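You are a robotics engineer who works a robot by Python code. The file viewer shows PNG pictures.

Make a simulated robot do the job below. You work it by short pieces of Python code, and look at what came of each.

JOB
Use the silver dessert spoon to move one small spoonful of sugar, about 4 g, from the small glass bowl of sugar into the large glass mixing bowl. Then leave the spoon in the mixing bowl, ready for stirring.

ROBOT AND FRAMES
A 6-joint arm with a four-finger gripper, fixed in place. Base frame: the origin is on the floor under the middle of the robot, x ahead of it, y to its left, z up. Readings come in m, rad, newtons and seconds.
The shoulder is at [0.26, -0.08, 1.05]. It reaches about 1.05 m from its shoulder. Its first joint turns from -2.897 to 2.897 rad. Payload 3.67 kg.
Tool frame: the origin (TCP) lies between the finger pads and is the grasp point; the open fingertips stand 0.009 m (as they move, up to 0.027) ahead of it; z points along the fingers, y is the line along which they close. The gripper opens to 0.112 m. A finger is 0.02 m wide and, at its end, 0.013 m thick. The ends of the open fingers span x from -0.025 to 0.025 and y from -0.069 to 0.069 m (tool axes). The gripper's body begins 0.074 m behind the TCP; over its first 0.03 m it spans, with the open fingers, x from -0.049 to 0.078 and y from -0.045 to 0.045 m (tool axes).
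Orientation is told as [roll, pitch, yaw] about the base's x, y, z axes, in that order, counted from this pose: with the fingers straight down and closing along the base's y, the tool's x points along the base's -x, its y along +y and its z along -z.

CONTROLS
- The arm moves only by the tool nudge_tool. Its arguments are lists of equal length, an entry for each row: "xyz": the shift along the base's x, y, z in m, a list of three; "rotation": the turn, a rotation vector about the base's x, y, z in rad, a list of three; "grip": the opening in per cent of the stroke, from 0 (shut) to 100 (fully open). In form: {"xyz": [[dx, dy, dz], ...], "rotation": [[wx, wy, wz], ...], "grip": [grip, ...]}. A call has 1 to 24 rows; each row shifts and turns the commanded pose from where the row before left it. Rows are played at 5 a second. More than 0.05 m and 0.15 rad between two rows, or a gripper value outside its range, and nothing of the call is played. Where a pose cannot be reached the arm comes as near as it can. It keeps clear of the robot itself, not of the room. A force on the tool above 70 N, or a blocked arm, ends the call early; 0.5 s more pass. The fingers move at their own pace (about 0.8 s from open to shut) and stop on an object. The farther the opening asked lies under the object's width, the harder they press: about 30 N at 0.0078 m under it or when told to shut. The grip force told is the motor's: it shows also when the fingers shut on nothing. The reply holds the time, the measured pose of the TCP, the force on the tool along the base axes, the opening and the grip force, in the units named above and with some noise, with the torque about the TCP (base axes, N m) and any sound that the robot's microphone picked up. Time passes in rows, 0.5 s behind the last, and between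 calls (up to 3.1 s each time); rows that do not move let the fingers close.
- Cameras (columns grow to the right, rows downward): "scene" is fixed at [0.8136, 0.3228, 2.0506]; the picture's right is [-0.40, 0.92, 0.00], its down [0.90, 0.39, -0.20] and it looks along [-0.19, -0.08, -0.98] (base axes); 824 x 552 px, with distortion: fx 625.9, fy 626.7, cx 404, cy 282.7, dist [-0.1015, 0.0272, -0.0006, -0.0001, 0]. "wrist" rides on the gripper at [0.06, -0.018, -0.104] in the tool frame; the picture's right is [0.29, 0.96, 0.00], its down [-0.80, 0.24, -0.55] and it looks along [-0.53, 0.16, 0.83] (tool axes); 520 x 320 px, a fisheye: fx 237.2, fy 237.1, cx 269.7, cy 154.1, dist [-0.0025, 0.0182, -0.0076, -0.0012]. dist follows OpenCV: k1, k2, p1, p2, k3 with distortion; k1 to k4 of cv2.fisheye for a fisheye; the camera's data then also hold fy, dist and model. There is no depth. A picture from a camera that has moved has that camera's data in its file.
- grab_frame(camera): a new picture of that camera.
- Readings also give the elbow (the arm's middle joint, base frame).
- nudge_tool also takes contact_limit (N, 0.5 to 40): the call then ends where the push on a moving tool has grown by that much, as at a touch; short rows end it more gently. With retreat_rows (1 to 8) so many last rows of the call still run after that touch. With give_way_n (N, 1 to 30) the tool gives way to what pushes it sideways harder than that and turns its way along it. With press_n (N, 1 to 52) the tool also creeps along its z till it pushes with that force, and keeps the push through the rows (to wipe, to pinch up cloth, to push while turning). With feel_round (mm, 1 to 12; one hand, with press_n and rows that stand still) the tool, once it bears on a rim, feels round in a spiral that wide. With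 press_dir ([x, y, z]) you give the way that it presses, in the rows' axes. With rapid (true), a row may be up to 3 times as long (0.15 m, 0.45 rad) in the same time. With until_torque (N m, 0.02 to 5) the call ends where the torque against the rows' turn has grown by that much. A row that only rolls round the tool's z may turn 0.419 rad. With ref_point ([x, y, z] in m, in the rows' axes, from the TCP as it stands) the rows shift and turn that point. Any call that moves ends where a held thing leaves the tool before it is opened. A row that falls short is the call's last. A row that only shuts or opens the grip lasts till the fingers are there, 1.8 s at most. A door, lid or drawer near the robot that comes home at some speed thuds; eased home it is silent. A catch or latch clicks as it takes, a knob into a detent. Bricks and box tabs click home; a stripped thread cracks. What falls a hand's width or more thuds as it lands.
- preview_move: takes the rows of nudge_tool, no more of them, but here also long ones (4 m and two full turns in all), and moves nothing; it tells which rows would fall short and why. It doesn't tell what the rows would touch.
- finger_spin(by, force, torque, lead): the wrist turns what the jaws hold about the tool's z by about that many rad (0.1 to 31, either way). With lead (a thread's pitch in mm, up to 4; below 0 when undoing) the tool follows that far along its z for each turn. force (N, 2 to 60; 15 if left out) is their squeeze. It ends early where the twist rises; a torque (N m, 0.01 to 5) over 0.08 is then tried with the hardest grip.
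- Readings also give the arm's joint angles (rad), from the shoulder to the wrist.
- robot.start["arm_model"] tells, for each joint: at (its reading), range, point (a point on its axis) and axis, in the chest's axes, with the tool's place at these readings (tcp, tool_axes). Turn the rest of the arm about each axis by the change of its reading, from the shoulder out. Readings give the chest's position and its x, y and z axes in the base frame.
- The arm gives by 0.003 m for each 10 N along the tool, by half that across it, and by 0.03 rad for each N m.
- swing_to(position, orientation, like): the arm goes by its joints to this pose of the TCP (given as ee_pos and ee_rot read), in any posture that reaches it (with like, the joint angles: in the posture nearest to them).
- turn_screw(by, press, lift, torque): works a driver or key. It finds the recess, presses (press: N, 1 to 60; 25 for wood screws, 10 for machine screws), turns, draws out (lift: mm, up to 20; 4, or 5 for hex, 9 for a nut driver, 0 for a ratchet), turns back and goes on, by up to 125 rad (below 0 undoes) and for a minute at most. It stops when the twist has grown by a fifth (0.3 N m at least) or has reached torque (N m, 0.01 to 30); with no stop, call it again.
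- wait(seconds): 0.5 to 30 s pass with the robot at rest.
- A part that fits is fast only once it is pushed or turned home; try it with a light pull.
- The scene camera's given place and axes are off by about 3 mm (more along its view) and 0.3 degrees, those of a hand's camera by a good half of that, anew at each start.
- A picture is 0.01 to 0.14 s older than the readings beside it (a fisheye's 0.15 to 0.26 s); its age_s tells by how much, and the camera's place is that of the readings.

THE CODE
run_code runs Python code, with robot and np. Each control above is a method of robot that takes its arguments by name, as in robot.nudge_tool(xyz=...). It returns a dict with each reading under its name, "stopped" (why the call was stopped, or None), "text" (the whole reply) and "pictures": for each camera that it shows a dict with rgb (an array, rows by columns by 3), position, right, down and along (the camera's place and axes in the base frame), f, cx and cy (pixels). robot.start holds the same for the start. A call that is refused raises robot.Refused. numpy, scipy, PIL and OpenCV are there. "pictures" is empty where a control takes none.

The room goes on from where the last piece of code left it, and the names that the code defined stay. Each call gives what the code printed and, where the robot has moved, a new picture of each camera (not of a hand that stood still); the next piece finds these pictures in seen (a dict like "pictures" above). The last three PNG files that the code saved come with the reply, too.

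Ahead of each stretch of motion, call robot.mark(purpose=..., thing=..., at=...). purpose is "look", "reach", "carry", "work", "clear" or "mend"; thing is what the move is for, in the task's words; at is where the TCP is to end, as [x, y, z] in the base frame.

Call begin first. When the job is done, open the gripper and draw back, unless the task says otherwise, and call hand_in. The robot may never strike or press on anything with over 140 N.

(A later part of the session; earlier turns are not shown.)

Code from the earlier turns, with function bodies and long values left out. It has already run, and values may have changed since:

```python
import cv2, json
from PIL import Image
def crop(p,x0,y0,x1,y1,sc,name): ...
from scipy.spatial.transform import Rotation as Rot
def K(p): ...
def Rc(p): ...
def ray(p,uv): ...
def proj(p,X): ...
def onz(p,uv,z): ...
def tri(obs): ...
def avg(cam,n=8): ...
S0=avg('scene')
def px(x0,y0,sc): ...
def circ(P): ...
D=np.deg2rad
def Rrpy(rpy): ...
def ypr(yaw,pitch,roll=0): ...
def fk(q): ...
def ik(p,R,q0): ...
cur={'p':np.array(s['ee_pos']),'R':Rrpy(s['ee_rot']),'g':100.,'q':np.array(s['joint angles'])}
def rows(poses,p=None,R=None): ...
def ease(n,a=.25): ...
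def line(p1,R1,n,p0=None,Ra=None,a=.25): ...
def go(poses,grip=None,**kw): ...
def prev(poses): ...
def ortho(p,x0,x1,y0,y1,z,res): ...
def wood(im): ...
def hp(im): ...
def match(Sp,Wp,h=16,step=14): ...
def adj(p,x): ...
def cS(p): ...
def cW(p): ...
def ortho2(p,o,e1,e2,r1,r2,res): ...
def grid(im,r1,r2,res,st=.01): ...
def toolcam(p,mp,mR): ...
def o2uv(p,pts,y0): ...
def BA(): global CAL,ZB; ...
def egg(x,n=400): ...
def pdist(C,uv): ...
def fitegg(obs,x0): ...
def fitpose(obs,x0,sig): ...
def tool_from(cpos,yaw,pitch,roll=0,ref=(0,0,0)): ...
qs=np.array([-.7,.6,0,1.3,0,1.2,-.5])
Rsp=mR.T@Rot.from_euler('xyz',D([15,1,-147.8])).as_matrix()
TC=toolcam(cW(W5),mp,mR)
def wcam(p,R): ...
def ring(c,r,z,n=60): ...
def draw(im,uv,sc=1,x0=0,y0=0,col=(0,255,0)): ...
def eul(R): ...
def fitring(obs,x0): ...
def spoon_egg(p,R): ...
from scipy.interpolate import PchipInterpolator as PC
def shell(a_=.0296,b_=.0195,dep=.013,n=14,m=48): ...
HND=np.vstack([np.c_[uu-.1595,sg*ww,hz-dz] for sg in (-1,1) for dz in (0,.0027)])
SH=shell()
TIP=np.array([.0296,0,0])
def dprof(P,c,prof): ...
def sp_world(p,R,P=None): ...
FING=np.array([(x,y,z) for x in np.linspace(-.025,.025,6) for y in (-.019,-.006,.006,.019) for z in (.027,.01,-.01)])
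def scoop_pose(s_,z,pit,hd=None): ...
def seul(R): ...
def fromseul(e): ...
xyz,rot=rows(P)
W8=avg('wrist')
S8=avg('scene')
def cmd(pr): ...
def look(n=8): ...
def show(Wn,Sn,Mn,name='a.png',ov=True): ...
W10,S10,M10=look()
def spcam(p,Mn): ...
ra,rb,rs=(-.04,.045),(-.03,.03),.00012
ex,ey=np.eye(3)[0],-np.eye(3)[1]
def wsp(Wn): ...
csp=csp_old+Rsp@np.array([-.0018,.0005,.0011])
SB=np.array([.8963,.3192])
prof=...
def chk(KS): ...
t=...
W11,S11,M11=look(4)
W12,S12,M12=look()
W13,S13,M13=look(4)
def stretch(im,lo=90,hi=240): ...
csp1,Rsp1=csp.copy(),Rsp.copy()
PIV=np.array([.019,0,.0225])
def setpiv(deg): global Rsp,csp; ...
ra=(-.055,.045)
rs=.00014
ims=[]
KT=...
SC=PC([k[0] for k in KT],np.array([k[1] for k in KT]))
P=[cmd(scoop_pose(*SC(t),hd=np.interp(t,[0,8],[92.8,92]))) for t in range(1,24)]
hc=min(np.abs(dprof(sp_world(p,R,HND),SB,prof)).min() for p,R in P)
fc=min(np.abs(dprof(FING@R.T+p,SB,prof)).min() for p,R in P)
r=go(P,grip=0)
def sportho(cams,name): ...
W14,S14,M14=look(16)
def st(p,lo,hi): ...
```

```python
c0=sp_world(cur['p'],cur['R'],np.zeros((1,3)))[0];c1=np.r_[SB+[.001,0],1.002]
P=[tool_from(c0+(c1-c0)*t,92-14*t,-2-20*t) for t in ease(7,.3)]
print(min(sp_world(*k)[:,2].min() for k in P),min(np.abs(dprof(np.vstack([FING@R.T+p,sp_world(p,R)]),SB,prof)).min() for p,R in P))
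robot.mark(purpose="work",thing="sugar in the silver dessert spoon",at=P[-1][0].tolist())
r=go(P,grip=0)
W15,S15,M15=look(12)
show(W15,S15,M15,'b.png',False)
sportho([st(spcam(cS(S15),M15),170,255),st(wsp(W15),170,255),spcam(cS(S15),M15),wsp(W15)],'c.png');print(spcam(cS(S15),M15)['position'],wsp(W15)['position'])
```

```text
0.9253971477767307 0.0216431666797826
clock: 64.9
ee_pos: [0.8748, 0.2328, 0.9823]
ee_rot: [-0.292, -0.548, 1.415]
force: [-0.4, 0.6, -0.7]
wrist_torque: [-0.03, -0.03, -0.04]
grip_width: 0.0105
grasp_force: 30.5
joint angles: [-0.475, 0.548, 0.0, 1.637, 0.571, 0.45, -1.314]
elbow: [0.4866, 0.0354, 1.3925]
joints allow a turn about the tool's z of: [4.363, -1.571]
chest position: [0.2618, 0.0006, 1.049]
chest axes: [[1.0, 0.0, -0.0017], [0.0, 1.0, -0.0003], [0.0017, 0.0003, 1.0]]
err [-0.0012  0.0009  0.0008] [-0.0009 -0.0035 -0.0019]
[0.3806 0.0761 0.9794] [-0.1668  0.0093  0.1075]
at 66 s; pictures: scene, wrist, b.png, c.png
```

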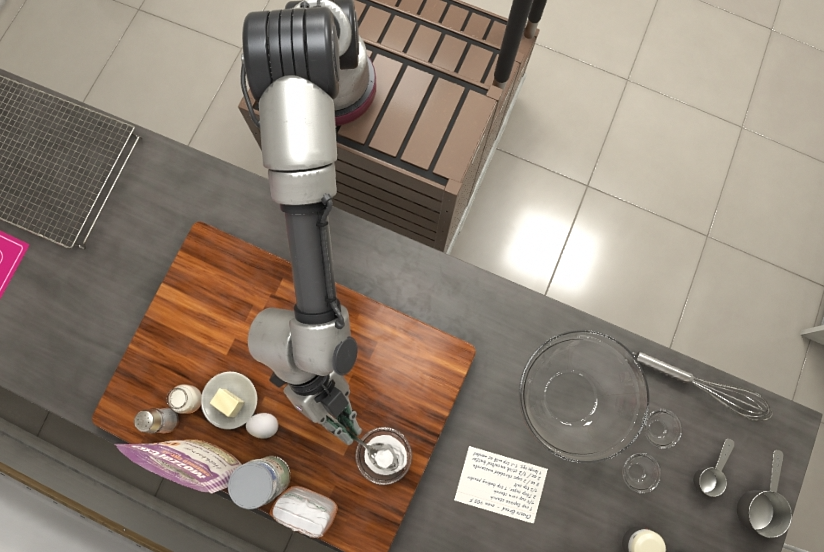

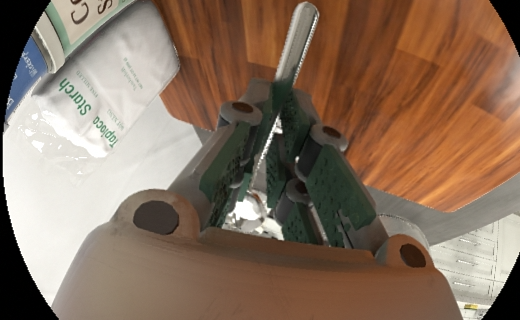

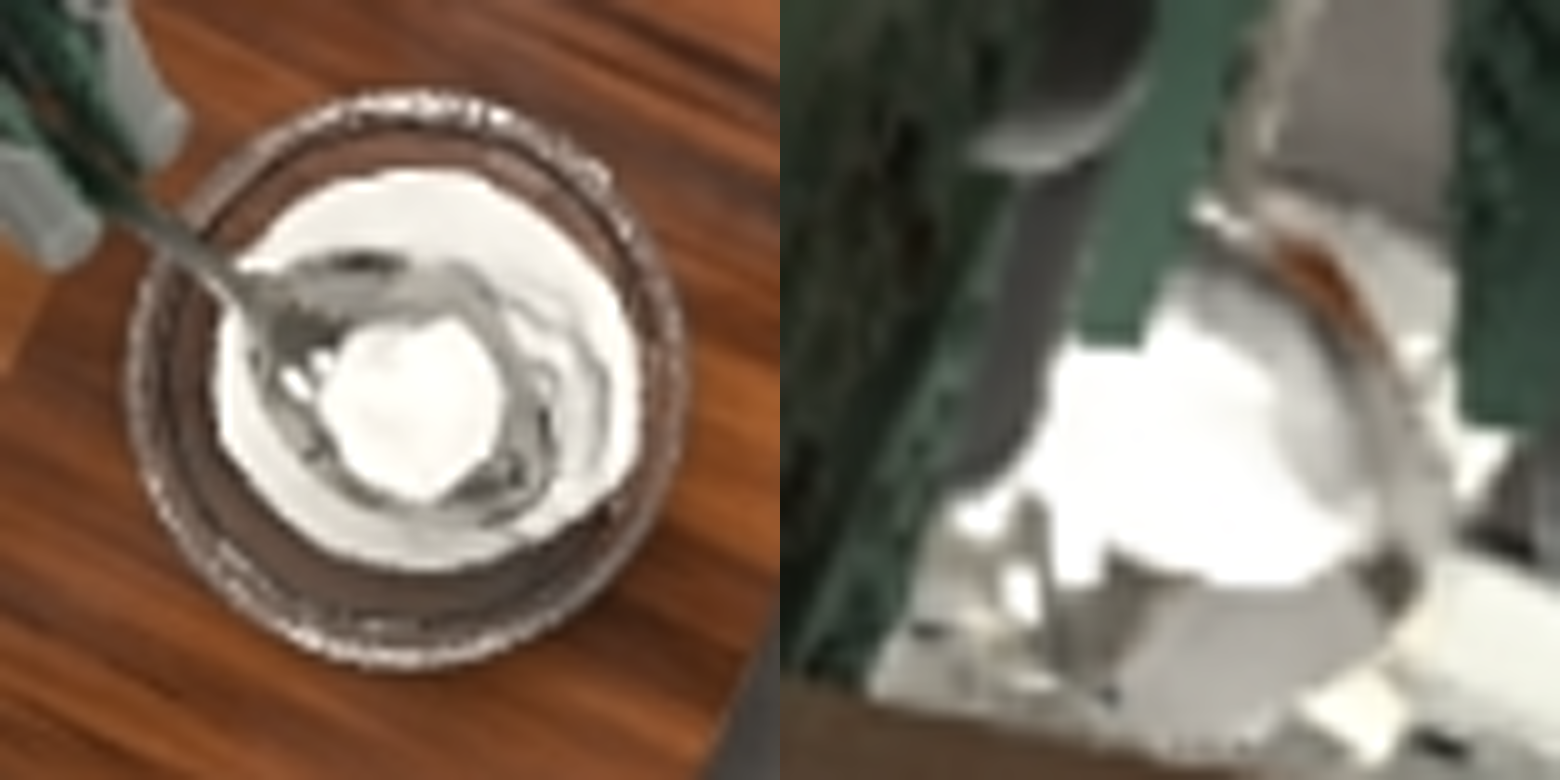

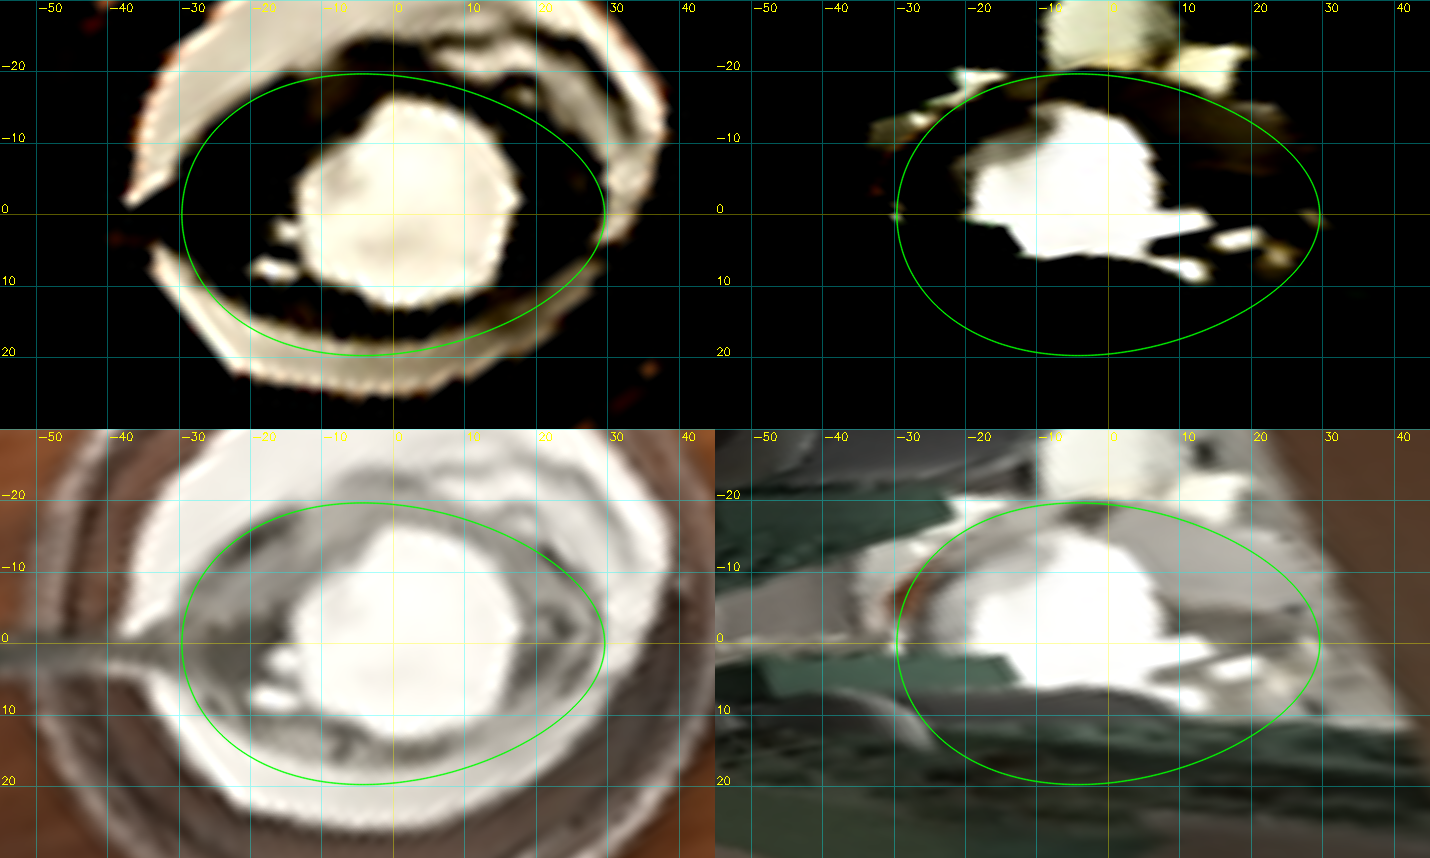

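```python
OFF=np.array([-.001,.0005,-.0003])
tp=sp_world(cur['p']+OFF,cur['R'],TIP[None])[0];s0=(tp[:2]-SB)@[np.cos(D(78)),np.sin(D(78))]*1e3
KT=[(0,(s0,tp[2],-22,78)),(1,(27,1.007,-18,76.5)),(3,(26,.985,-4,69)),(6,(21,.952,17,56)),(8,(15,.931,30,47)),(10,(10,.916,37.5,42)),(12,(11.5,.9083,38,42)),(14,(16,.9082,34.8,42)),(16,(20.5,.909,31.6,42)),(18,(25,.9113,28.2,42)),(20,(29.3,.9153,24.2,42)),(22,(33,.921,19.5,42)),(24,(35,.929,14,42)),(26,(35,.941,6.5,43)),(28,(32,.957,0,47)),(30,(30,.975,-3,53))]
SC=PC([k[0] for k in KT],np.array([k[1] for k in KT]))
P=[cmd(scoop_pose(*SC(t))) for t in range(1,31)]
hc=min(np.abs(dprof(sp_world(p+OFF,R,HND),SB,prof)).min() for p,R in P);fc=min(np.abs(dprof(FING@R.T+p,SB,prof)).min() for p,R in P);sc_=min(dprof(sp_world(p+OFF,R,SH),SB,prof).min() for p,R in P);mx=np.linalg.norm(rows(P)[1],axis=1).max();print(hc,fc,sc_,mx)
assert hc>.0025 and fc>.0035 and mx<.15
xyz,rot=rows(P[:24]);t=robot.preview_move(xyz=xyz,rotation=rot,grip=[0]*24)['text'];print(t);assert 'every row' in t
r=go(P[:10],grip=0)
W16=robot.grab_frame(camera='wrist')['pictures']['wrist']
assert not r['stopped'] and np.abs(cur['mp']-cur['p']-OFF).max()<.0025
r=go(P[10:],grip=0)
W17,S17,M17=look(12)
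show(W17,S17,M17,'b.png',False)
sportho([st(spcam(cS(S17),M17),170,255),st(wsp(W17),170,255),spcam(cS(S17),M17),wsp(W17),wsp(W15),wsp(W16)],'c.png');print(spcam(cS(S17),M17)['position'])
```

```text
0.003417251898411375 0.006660714061807314 0.0022546285851582407 0.15055827014707693
Traceback (most recent call last):
  File "code37", line 8, in <module>
    assert hc>.0025 and fc>.0035 and mx<.15
           ^^^^^^^^^^^^^^^^^^^^^^^^^^^^^^^^
AssertionError
at 66 s; pictures: none, as the robot has not moved
```

```python
P=[cmd(scoop_pose(*SC(t))) for t in list(np.linspace(0,10,12)[1:])+list(range(11,31))]
mx=np.linalg.norm(rows(P)[1],axis=1).max();assert mx<.15
xyz,rot=rows(P[:24]);t=robot.preview_move(xyz=xyz,rotation=rot,grip=[0]*24)['text'];print(t);assert 'every row' in t
robot.mark(purpose="work",thing="sugar in the small glass bowl",at=P[-1][0].tolist())
r=go(P[:11],grip=0)
W16=robot.grab_frame(camera='wrist')['pictures']['wrist']
assert not r['stopped'] and np.abs(cur['mp']-cur['p']-OFF).max()<.003
r=go(P[11:],grip=0)
W17,S17,M17=look(12)
show(W17,S17,M17,'b.png',False)
sportho([st(spcam(cS(S17),M17),170,255),st(wsp(W17),170,255),spcam(cS(S17),M17),wsp(W17),wsp(W15),wsp(W16)],'c.png');print(spcam(cS(S17),M17)['position'])
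```

```text
every row is in reach
clock: 68.1
ee_pos: [0.8379, 0.2712, 1.0026]
ee_rot: [-0.239, 0.479, 0.783]
force: [1.9, 0.3, 3.4]
wrist_torque: [0.17, -0.23, -0.02]
grip_width: 0.0029
grasp_force: 26.0
joint angles: [-0.737, 1.035, 0.0, 0.749, -0.269, 1.813, -0.108]
elbow: [0.5452, 0.1817, 1.2308]
joints allow a turn about the tool's z of: [2.967, -2.793]
chest position: [0.2611, 0.0019, 1.0489]
chest axes: [[1.0, 0.0, -0.0017], [0.0, 1.0, -0.001], [0.0017, 0.001, 1.0]]
err [-0.0006  0.0019  0.0013] [ 0.005  -0.0091 -0.0001]
clock: 73.1
ee_pos: [0.8391, 0.2471, 0.984]
ee_rot: [-0.276, -0.218, 0.972]
force: [-0.3, 0.7, -1.6]
wrist_torque: [-0.03, -0.03, -0.01]
grip_width: 0.0029
grasp_force: 26.1
joint angles: [-0.686, 0.545, 0.0, 1.696, -0.346, 0.641, -0.003]
elbow: [0.4557, 0.0808, 1.3921]
joints allow a turn about the tool's z of: [2.967, -2.967]
chest position: [0.261, 0.0015, 1.0489]
chest axes: [[1.0, 0.0001, -0.0016], [-0.0001, 1.0, -0.0006], [0.0016, 0.0006, 1.0]]
err [-0.0012 -0.0004  0.0004] [-0.0026 -0.0054 -0.0009]
[0.0126 0.0614 1.0802]
at 73 s; pictures: scene, wrist, b.png, c.png
```

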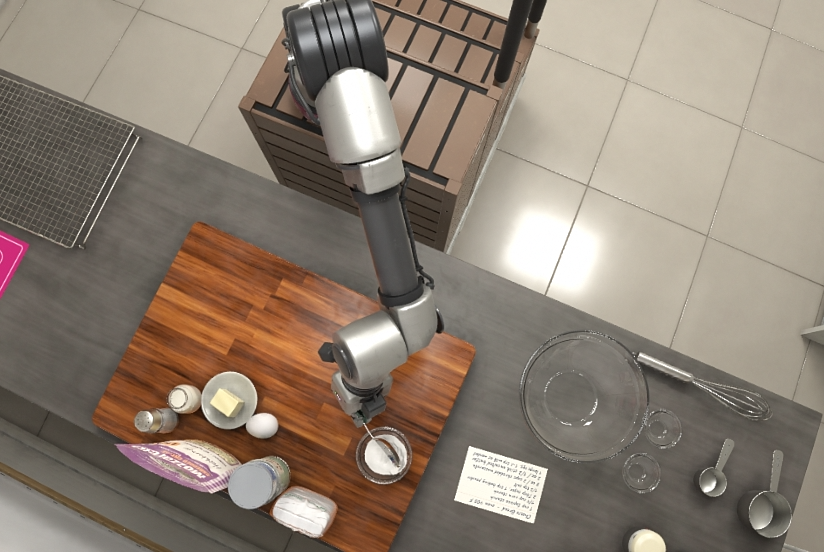

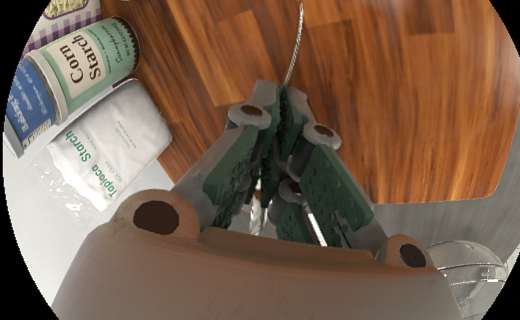

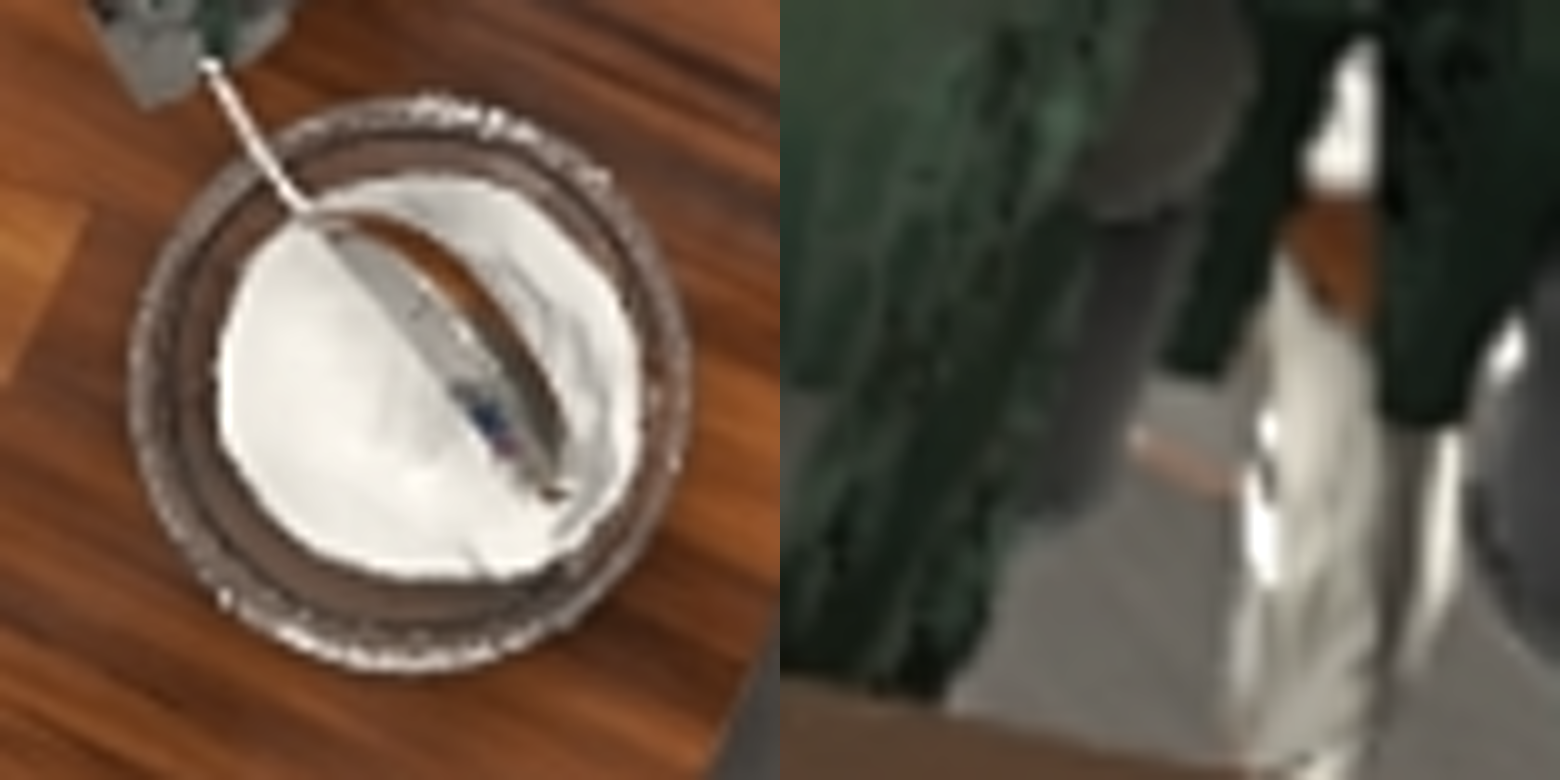

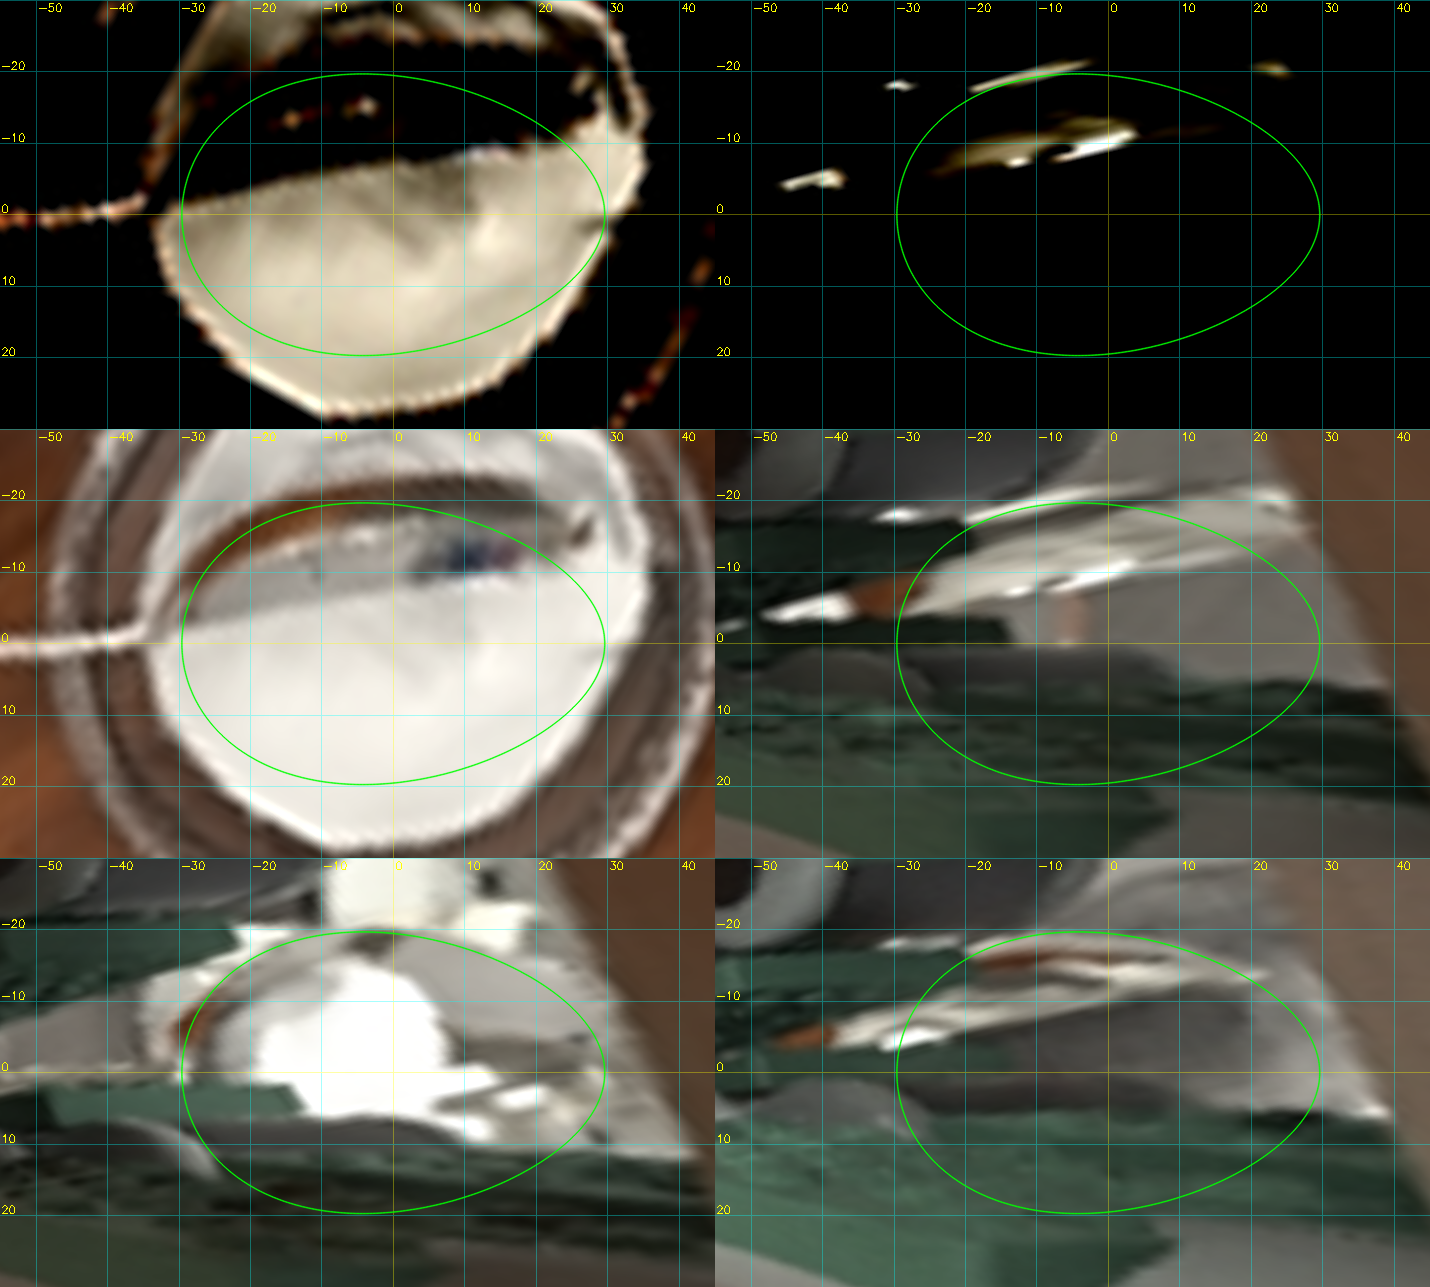

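```python
Image.fromarray(np.hstack([cv2.resize(p['rgb'][375:535,310:470],None,fx=4.8,fy=4.8,interpolation=cv2.INTER_CUBIC) for p in (S0,S17)])).save('a.png')
Image.fromarray(np.hstack([cv2.resize(p['rgb'][0:250,195:345],None,fx=5,fy=5,interpolation=cv2.INTER_CUBIC) for p in (W16,W17)])).save('b.png')
crop(W17,0,0,520,320,3,'c.png')
```

```text
at 73 s; pictures: a.png, b.png, c.png
```

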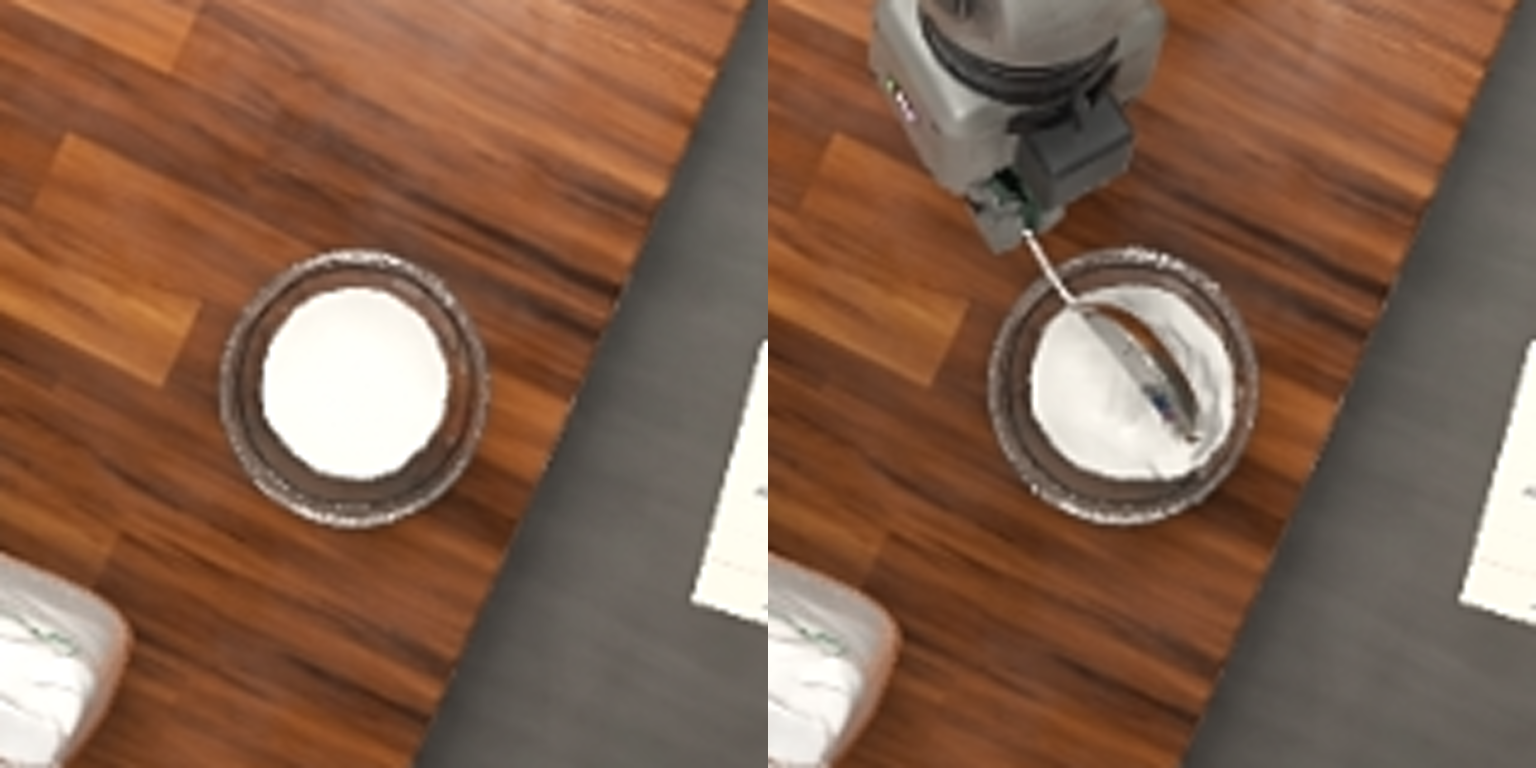

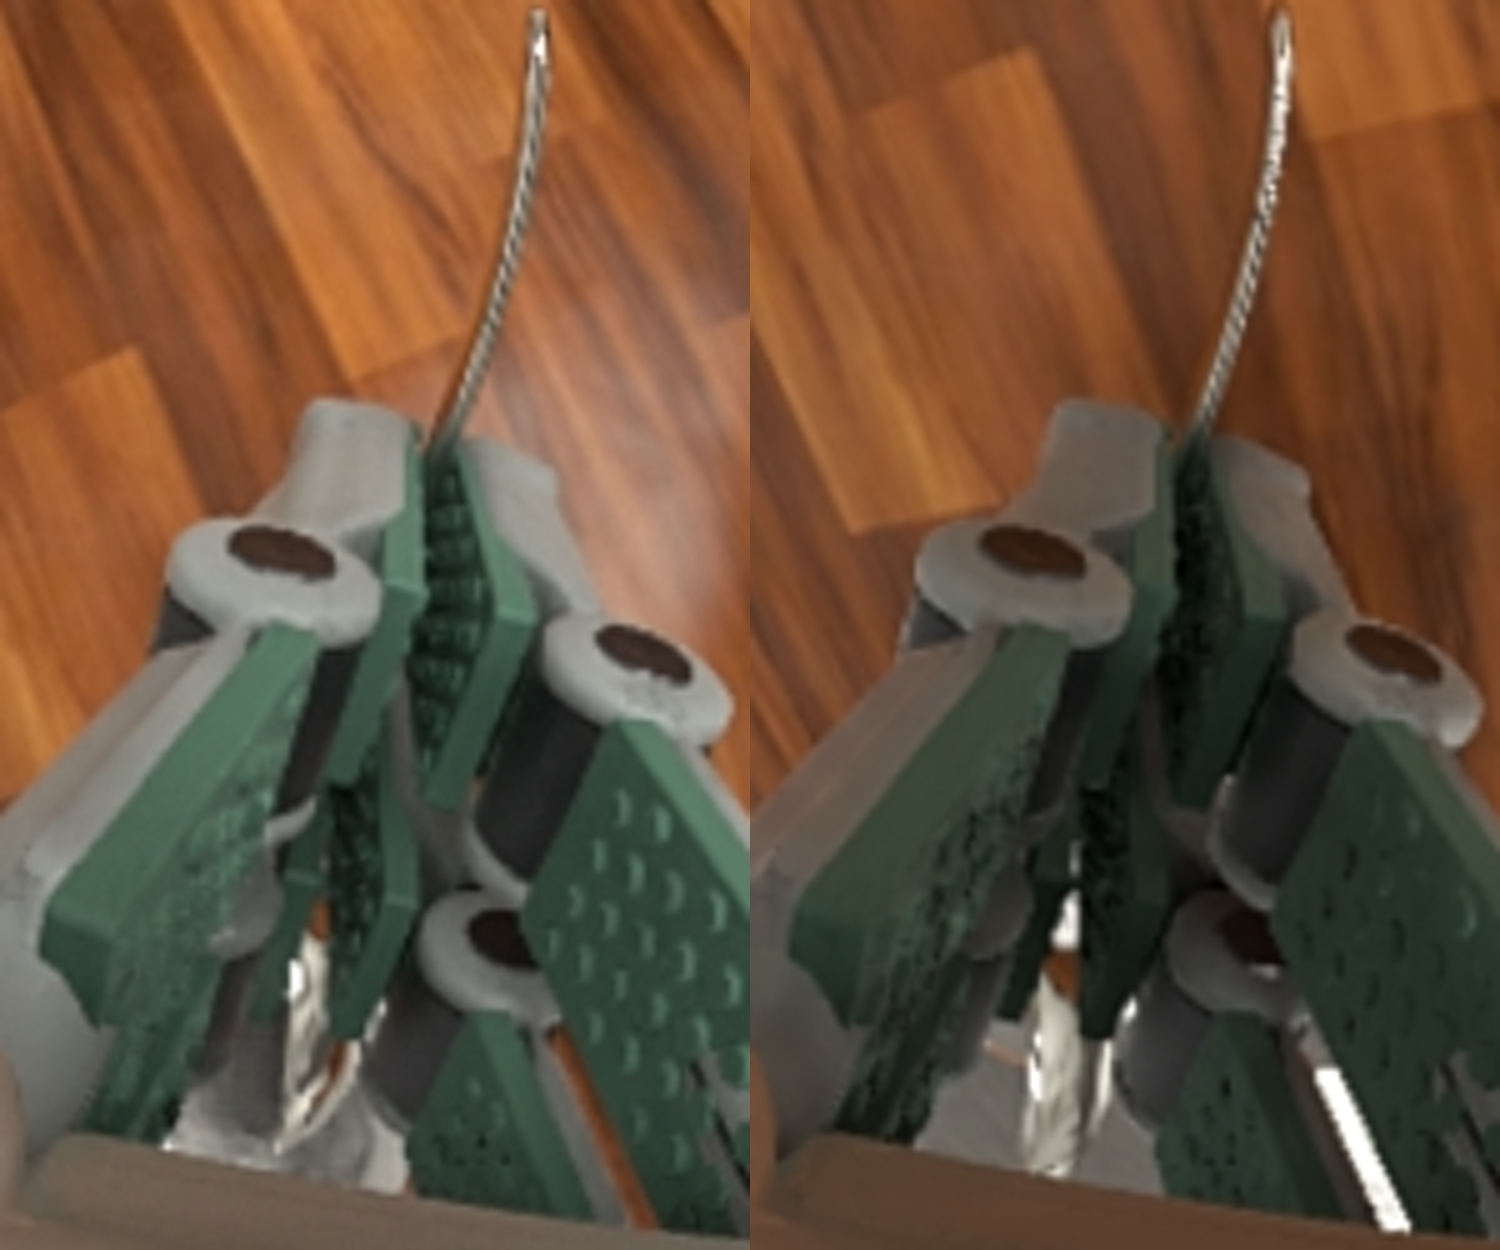

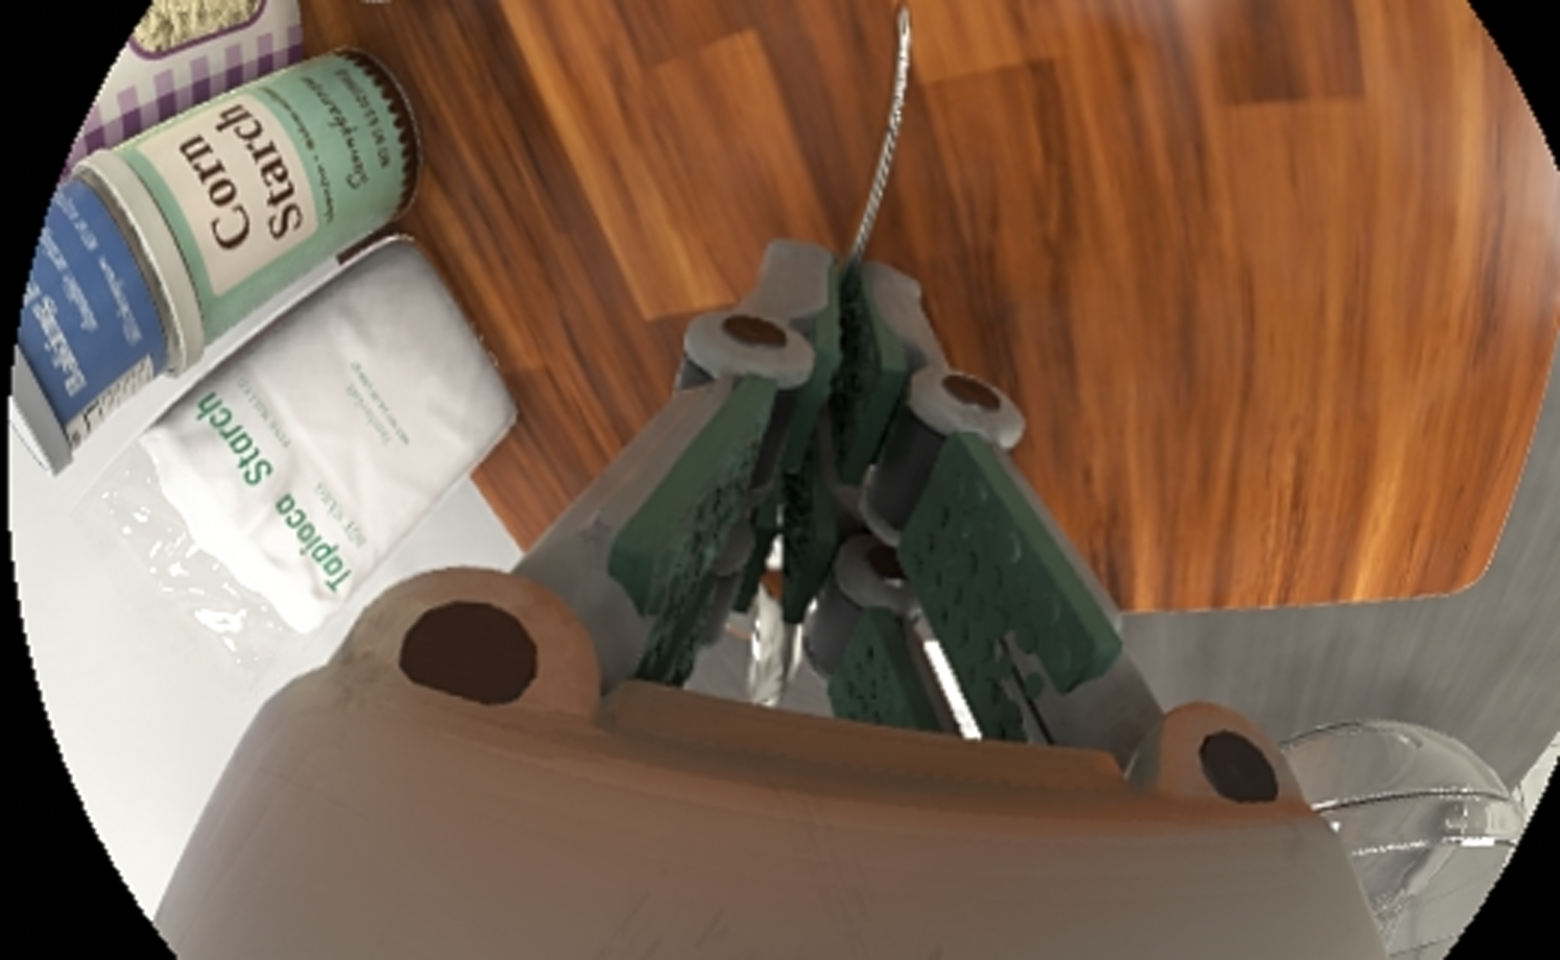

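```python
def onax(p,uv,i,v):
    d=ray(p,uv);return p['position']+d*((v-p['position'][i])/d[:,i])[:,None]
wb=px(195,0,5)
print('W16 tip',onax(TC,wb(278,1152),0,-.114))
for nm,pts in (('W16',[(538,10),(538,60),(533,130),(520,220),(497,310),(470,390),(455,425)]),('W17',[(532,10),(532,60),(527,130),(514,220),(492,310),(467,390),(453,425)])):
    print(nm,onax(TC,[wb(*q) for q in pts],2,.0225)*1e3)
T17=toolcam(cS(S17),*M17);print(T17['position'])
def oo(x,v): return proj(spcam(cS(S17),M17),[[x/1e3,-v/1e3,0]])
for nm,(x,v),ys in [('tip',(28,-13.5),(.014,.017,.02)),('neck',(-36,-1.6),(0,.002,.004)),('h55',(-55,1.3),(0,.001,.002))]:
    print(nm,[onax(T17,oo(x,v),1,y)[0]*1e3 for y in ys])
im=cv2.resize(S17['rgb'][330:480,310:420],None,fx=8,fy=8,interpolation=cv2.INTER_CUBIC)
def box(x0,x1,y0,y1,z): return np.array([(x0,y0,z),(x1,y0,z),(x1,y1,z),(x0,y1,z),(x0,y0,z)])
for B,col in [(box(-.025,.025,-.0145,.0145,.026),(0,255,0)),(box(-.049,.078,-.045,.045,-.074),(255,0,0)),(box(-.049,.078,-.045,.045,-.104),(0,0,255)),(np.array([(0,0,.0225),(-.12,0,.0225)]),(255,255,0))]: draw(im,proj(T17,B),8,310,330,col)
Image.fromarray(im).save('a.png')
crop(S8,280,340,520,500,6,'b.png')
crop(S15,230,260,420,490,5,'c.png')
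```

```text
W16 tip [[-0.114   0.0156  0.0343]]
W16 [[71.0416 -4.5021 22.5   ]
 [66.0188 -2.8543 22.5   ]
 [58.8175 -0.9972 22.5   ]
 [49.2719  0.799  22.5   ]
 [39.2237  1.6452 22.5   ]
 [29.8408  1.7422 22.5   ]
 [25.5359  1.4496 22.5   ]]
W17 [[70.8365 -5.0676 22.5   ]
 [65.814  -3.4249 22.5   ]
 [58.6138 -1.5757 22.5   ]
 [49.07    0.2087 22.5   ]
 [39.0573  1.1417 22.5   ]
 [29.7416  1.433  22.5   ]
 [25.4699  1.2411 22.5   ]]
[-0.2795 -0.2212 -1.0112]
tip [array([-115.4231,   14.    ,   30.7531]), array([-113.3299,   17.    ,   44.0435]), array([-111.2367,   20.    ,   57.3338])]
neck [array([-54.4931,   0.    ,  10.9341]), array([-52.4584,   2.    ,  20.176 ]), array([-50.4237,   4.    ,  29.4178])]
h55 [array([-32.8082,   0.    ,  21.2809]), array([-31.6928,   1.    ,  25.9486]), array([-30.5774,   2.    ,  30.6163])]
at 73 s; pictures: a.png, b.png, c.png
```

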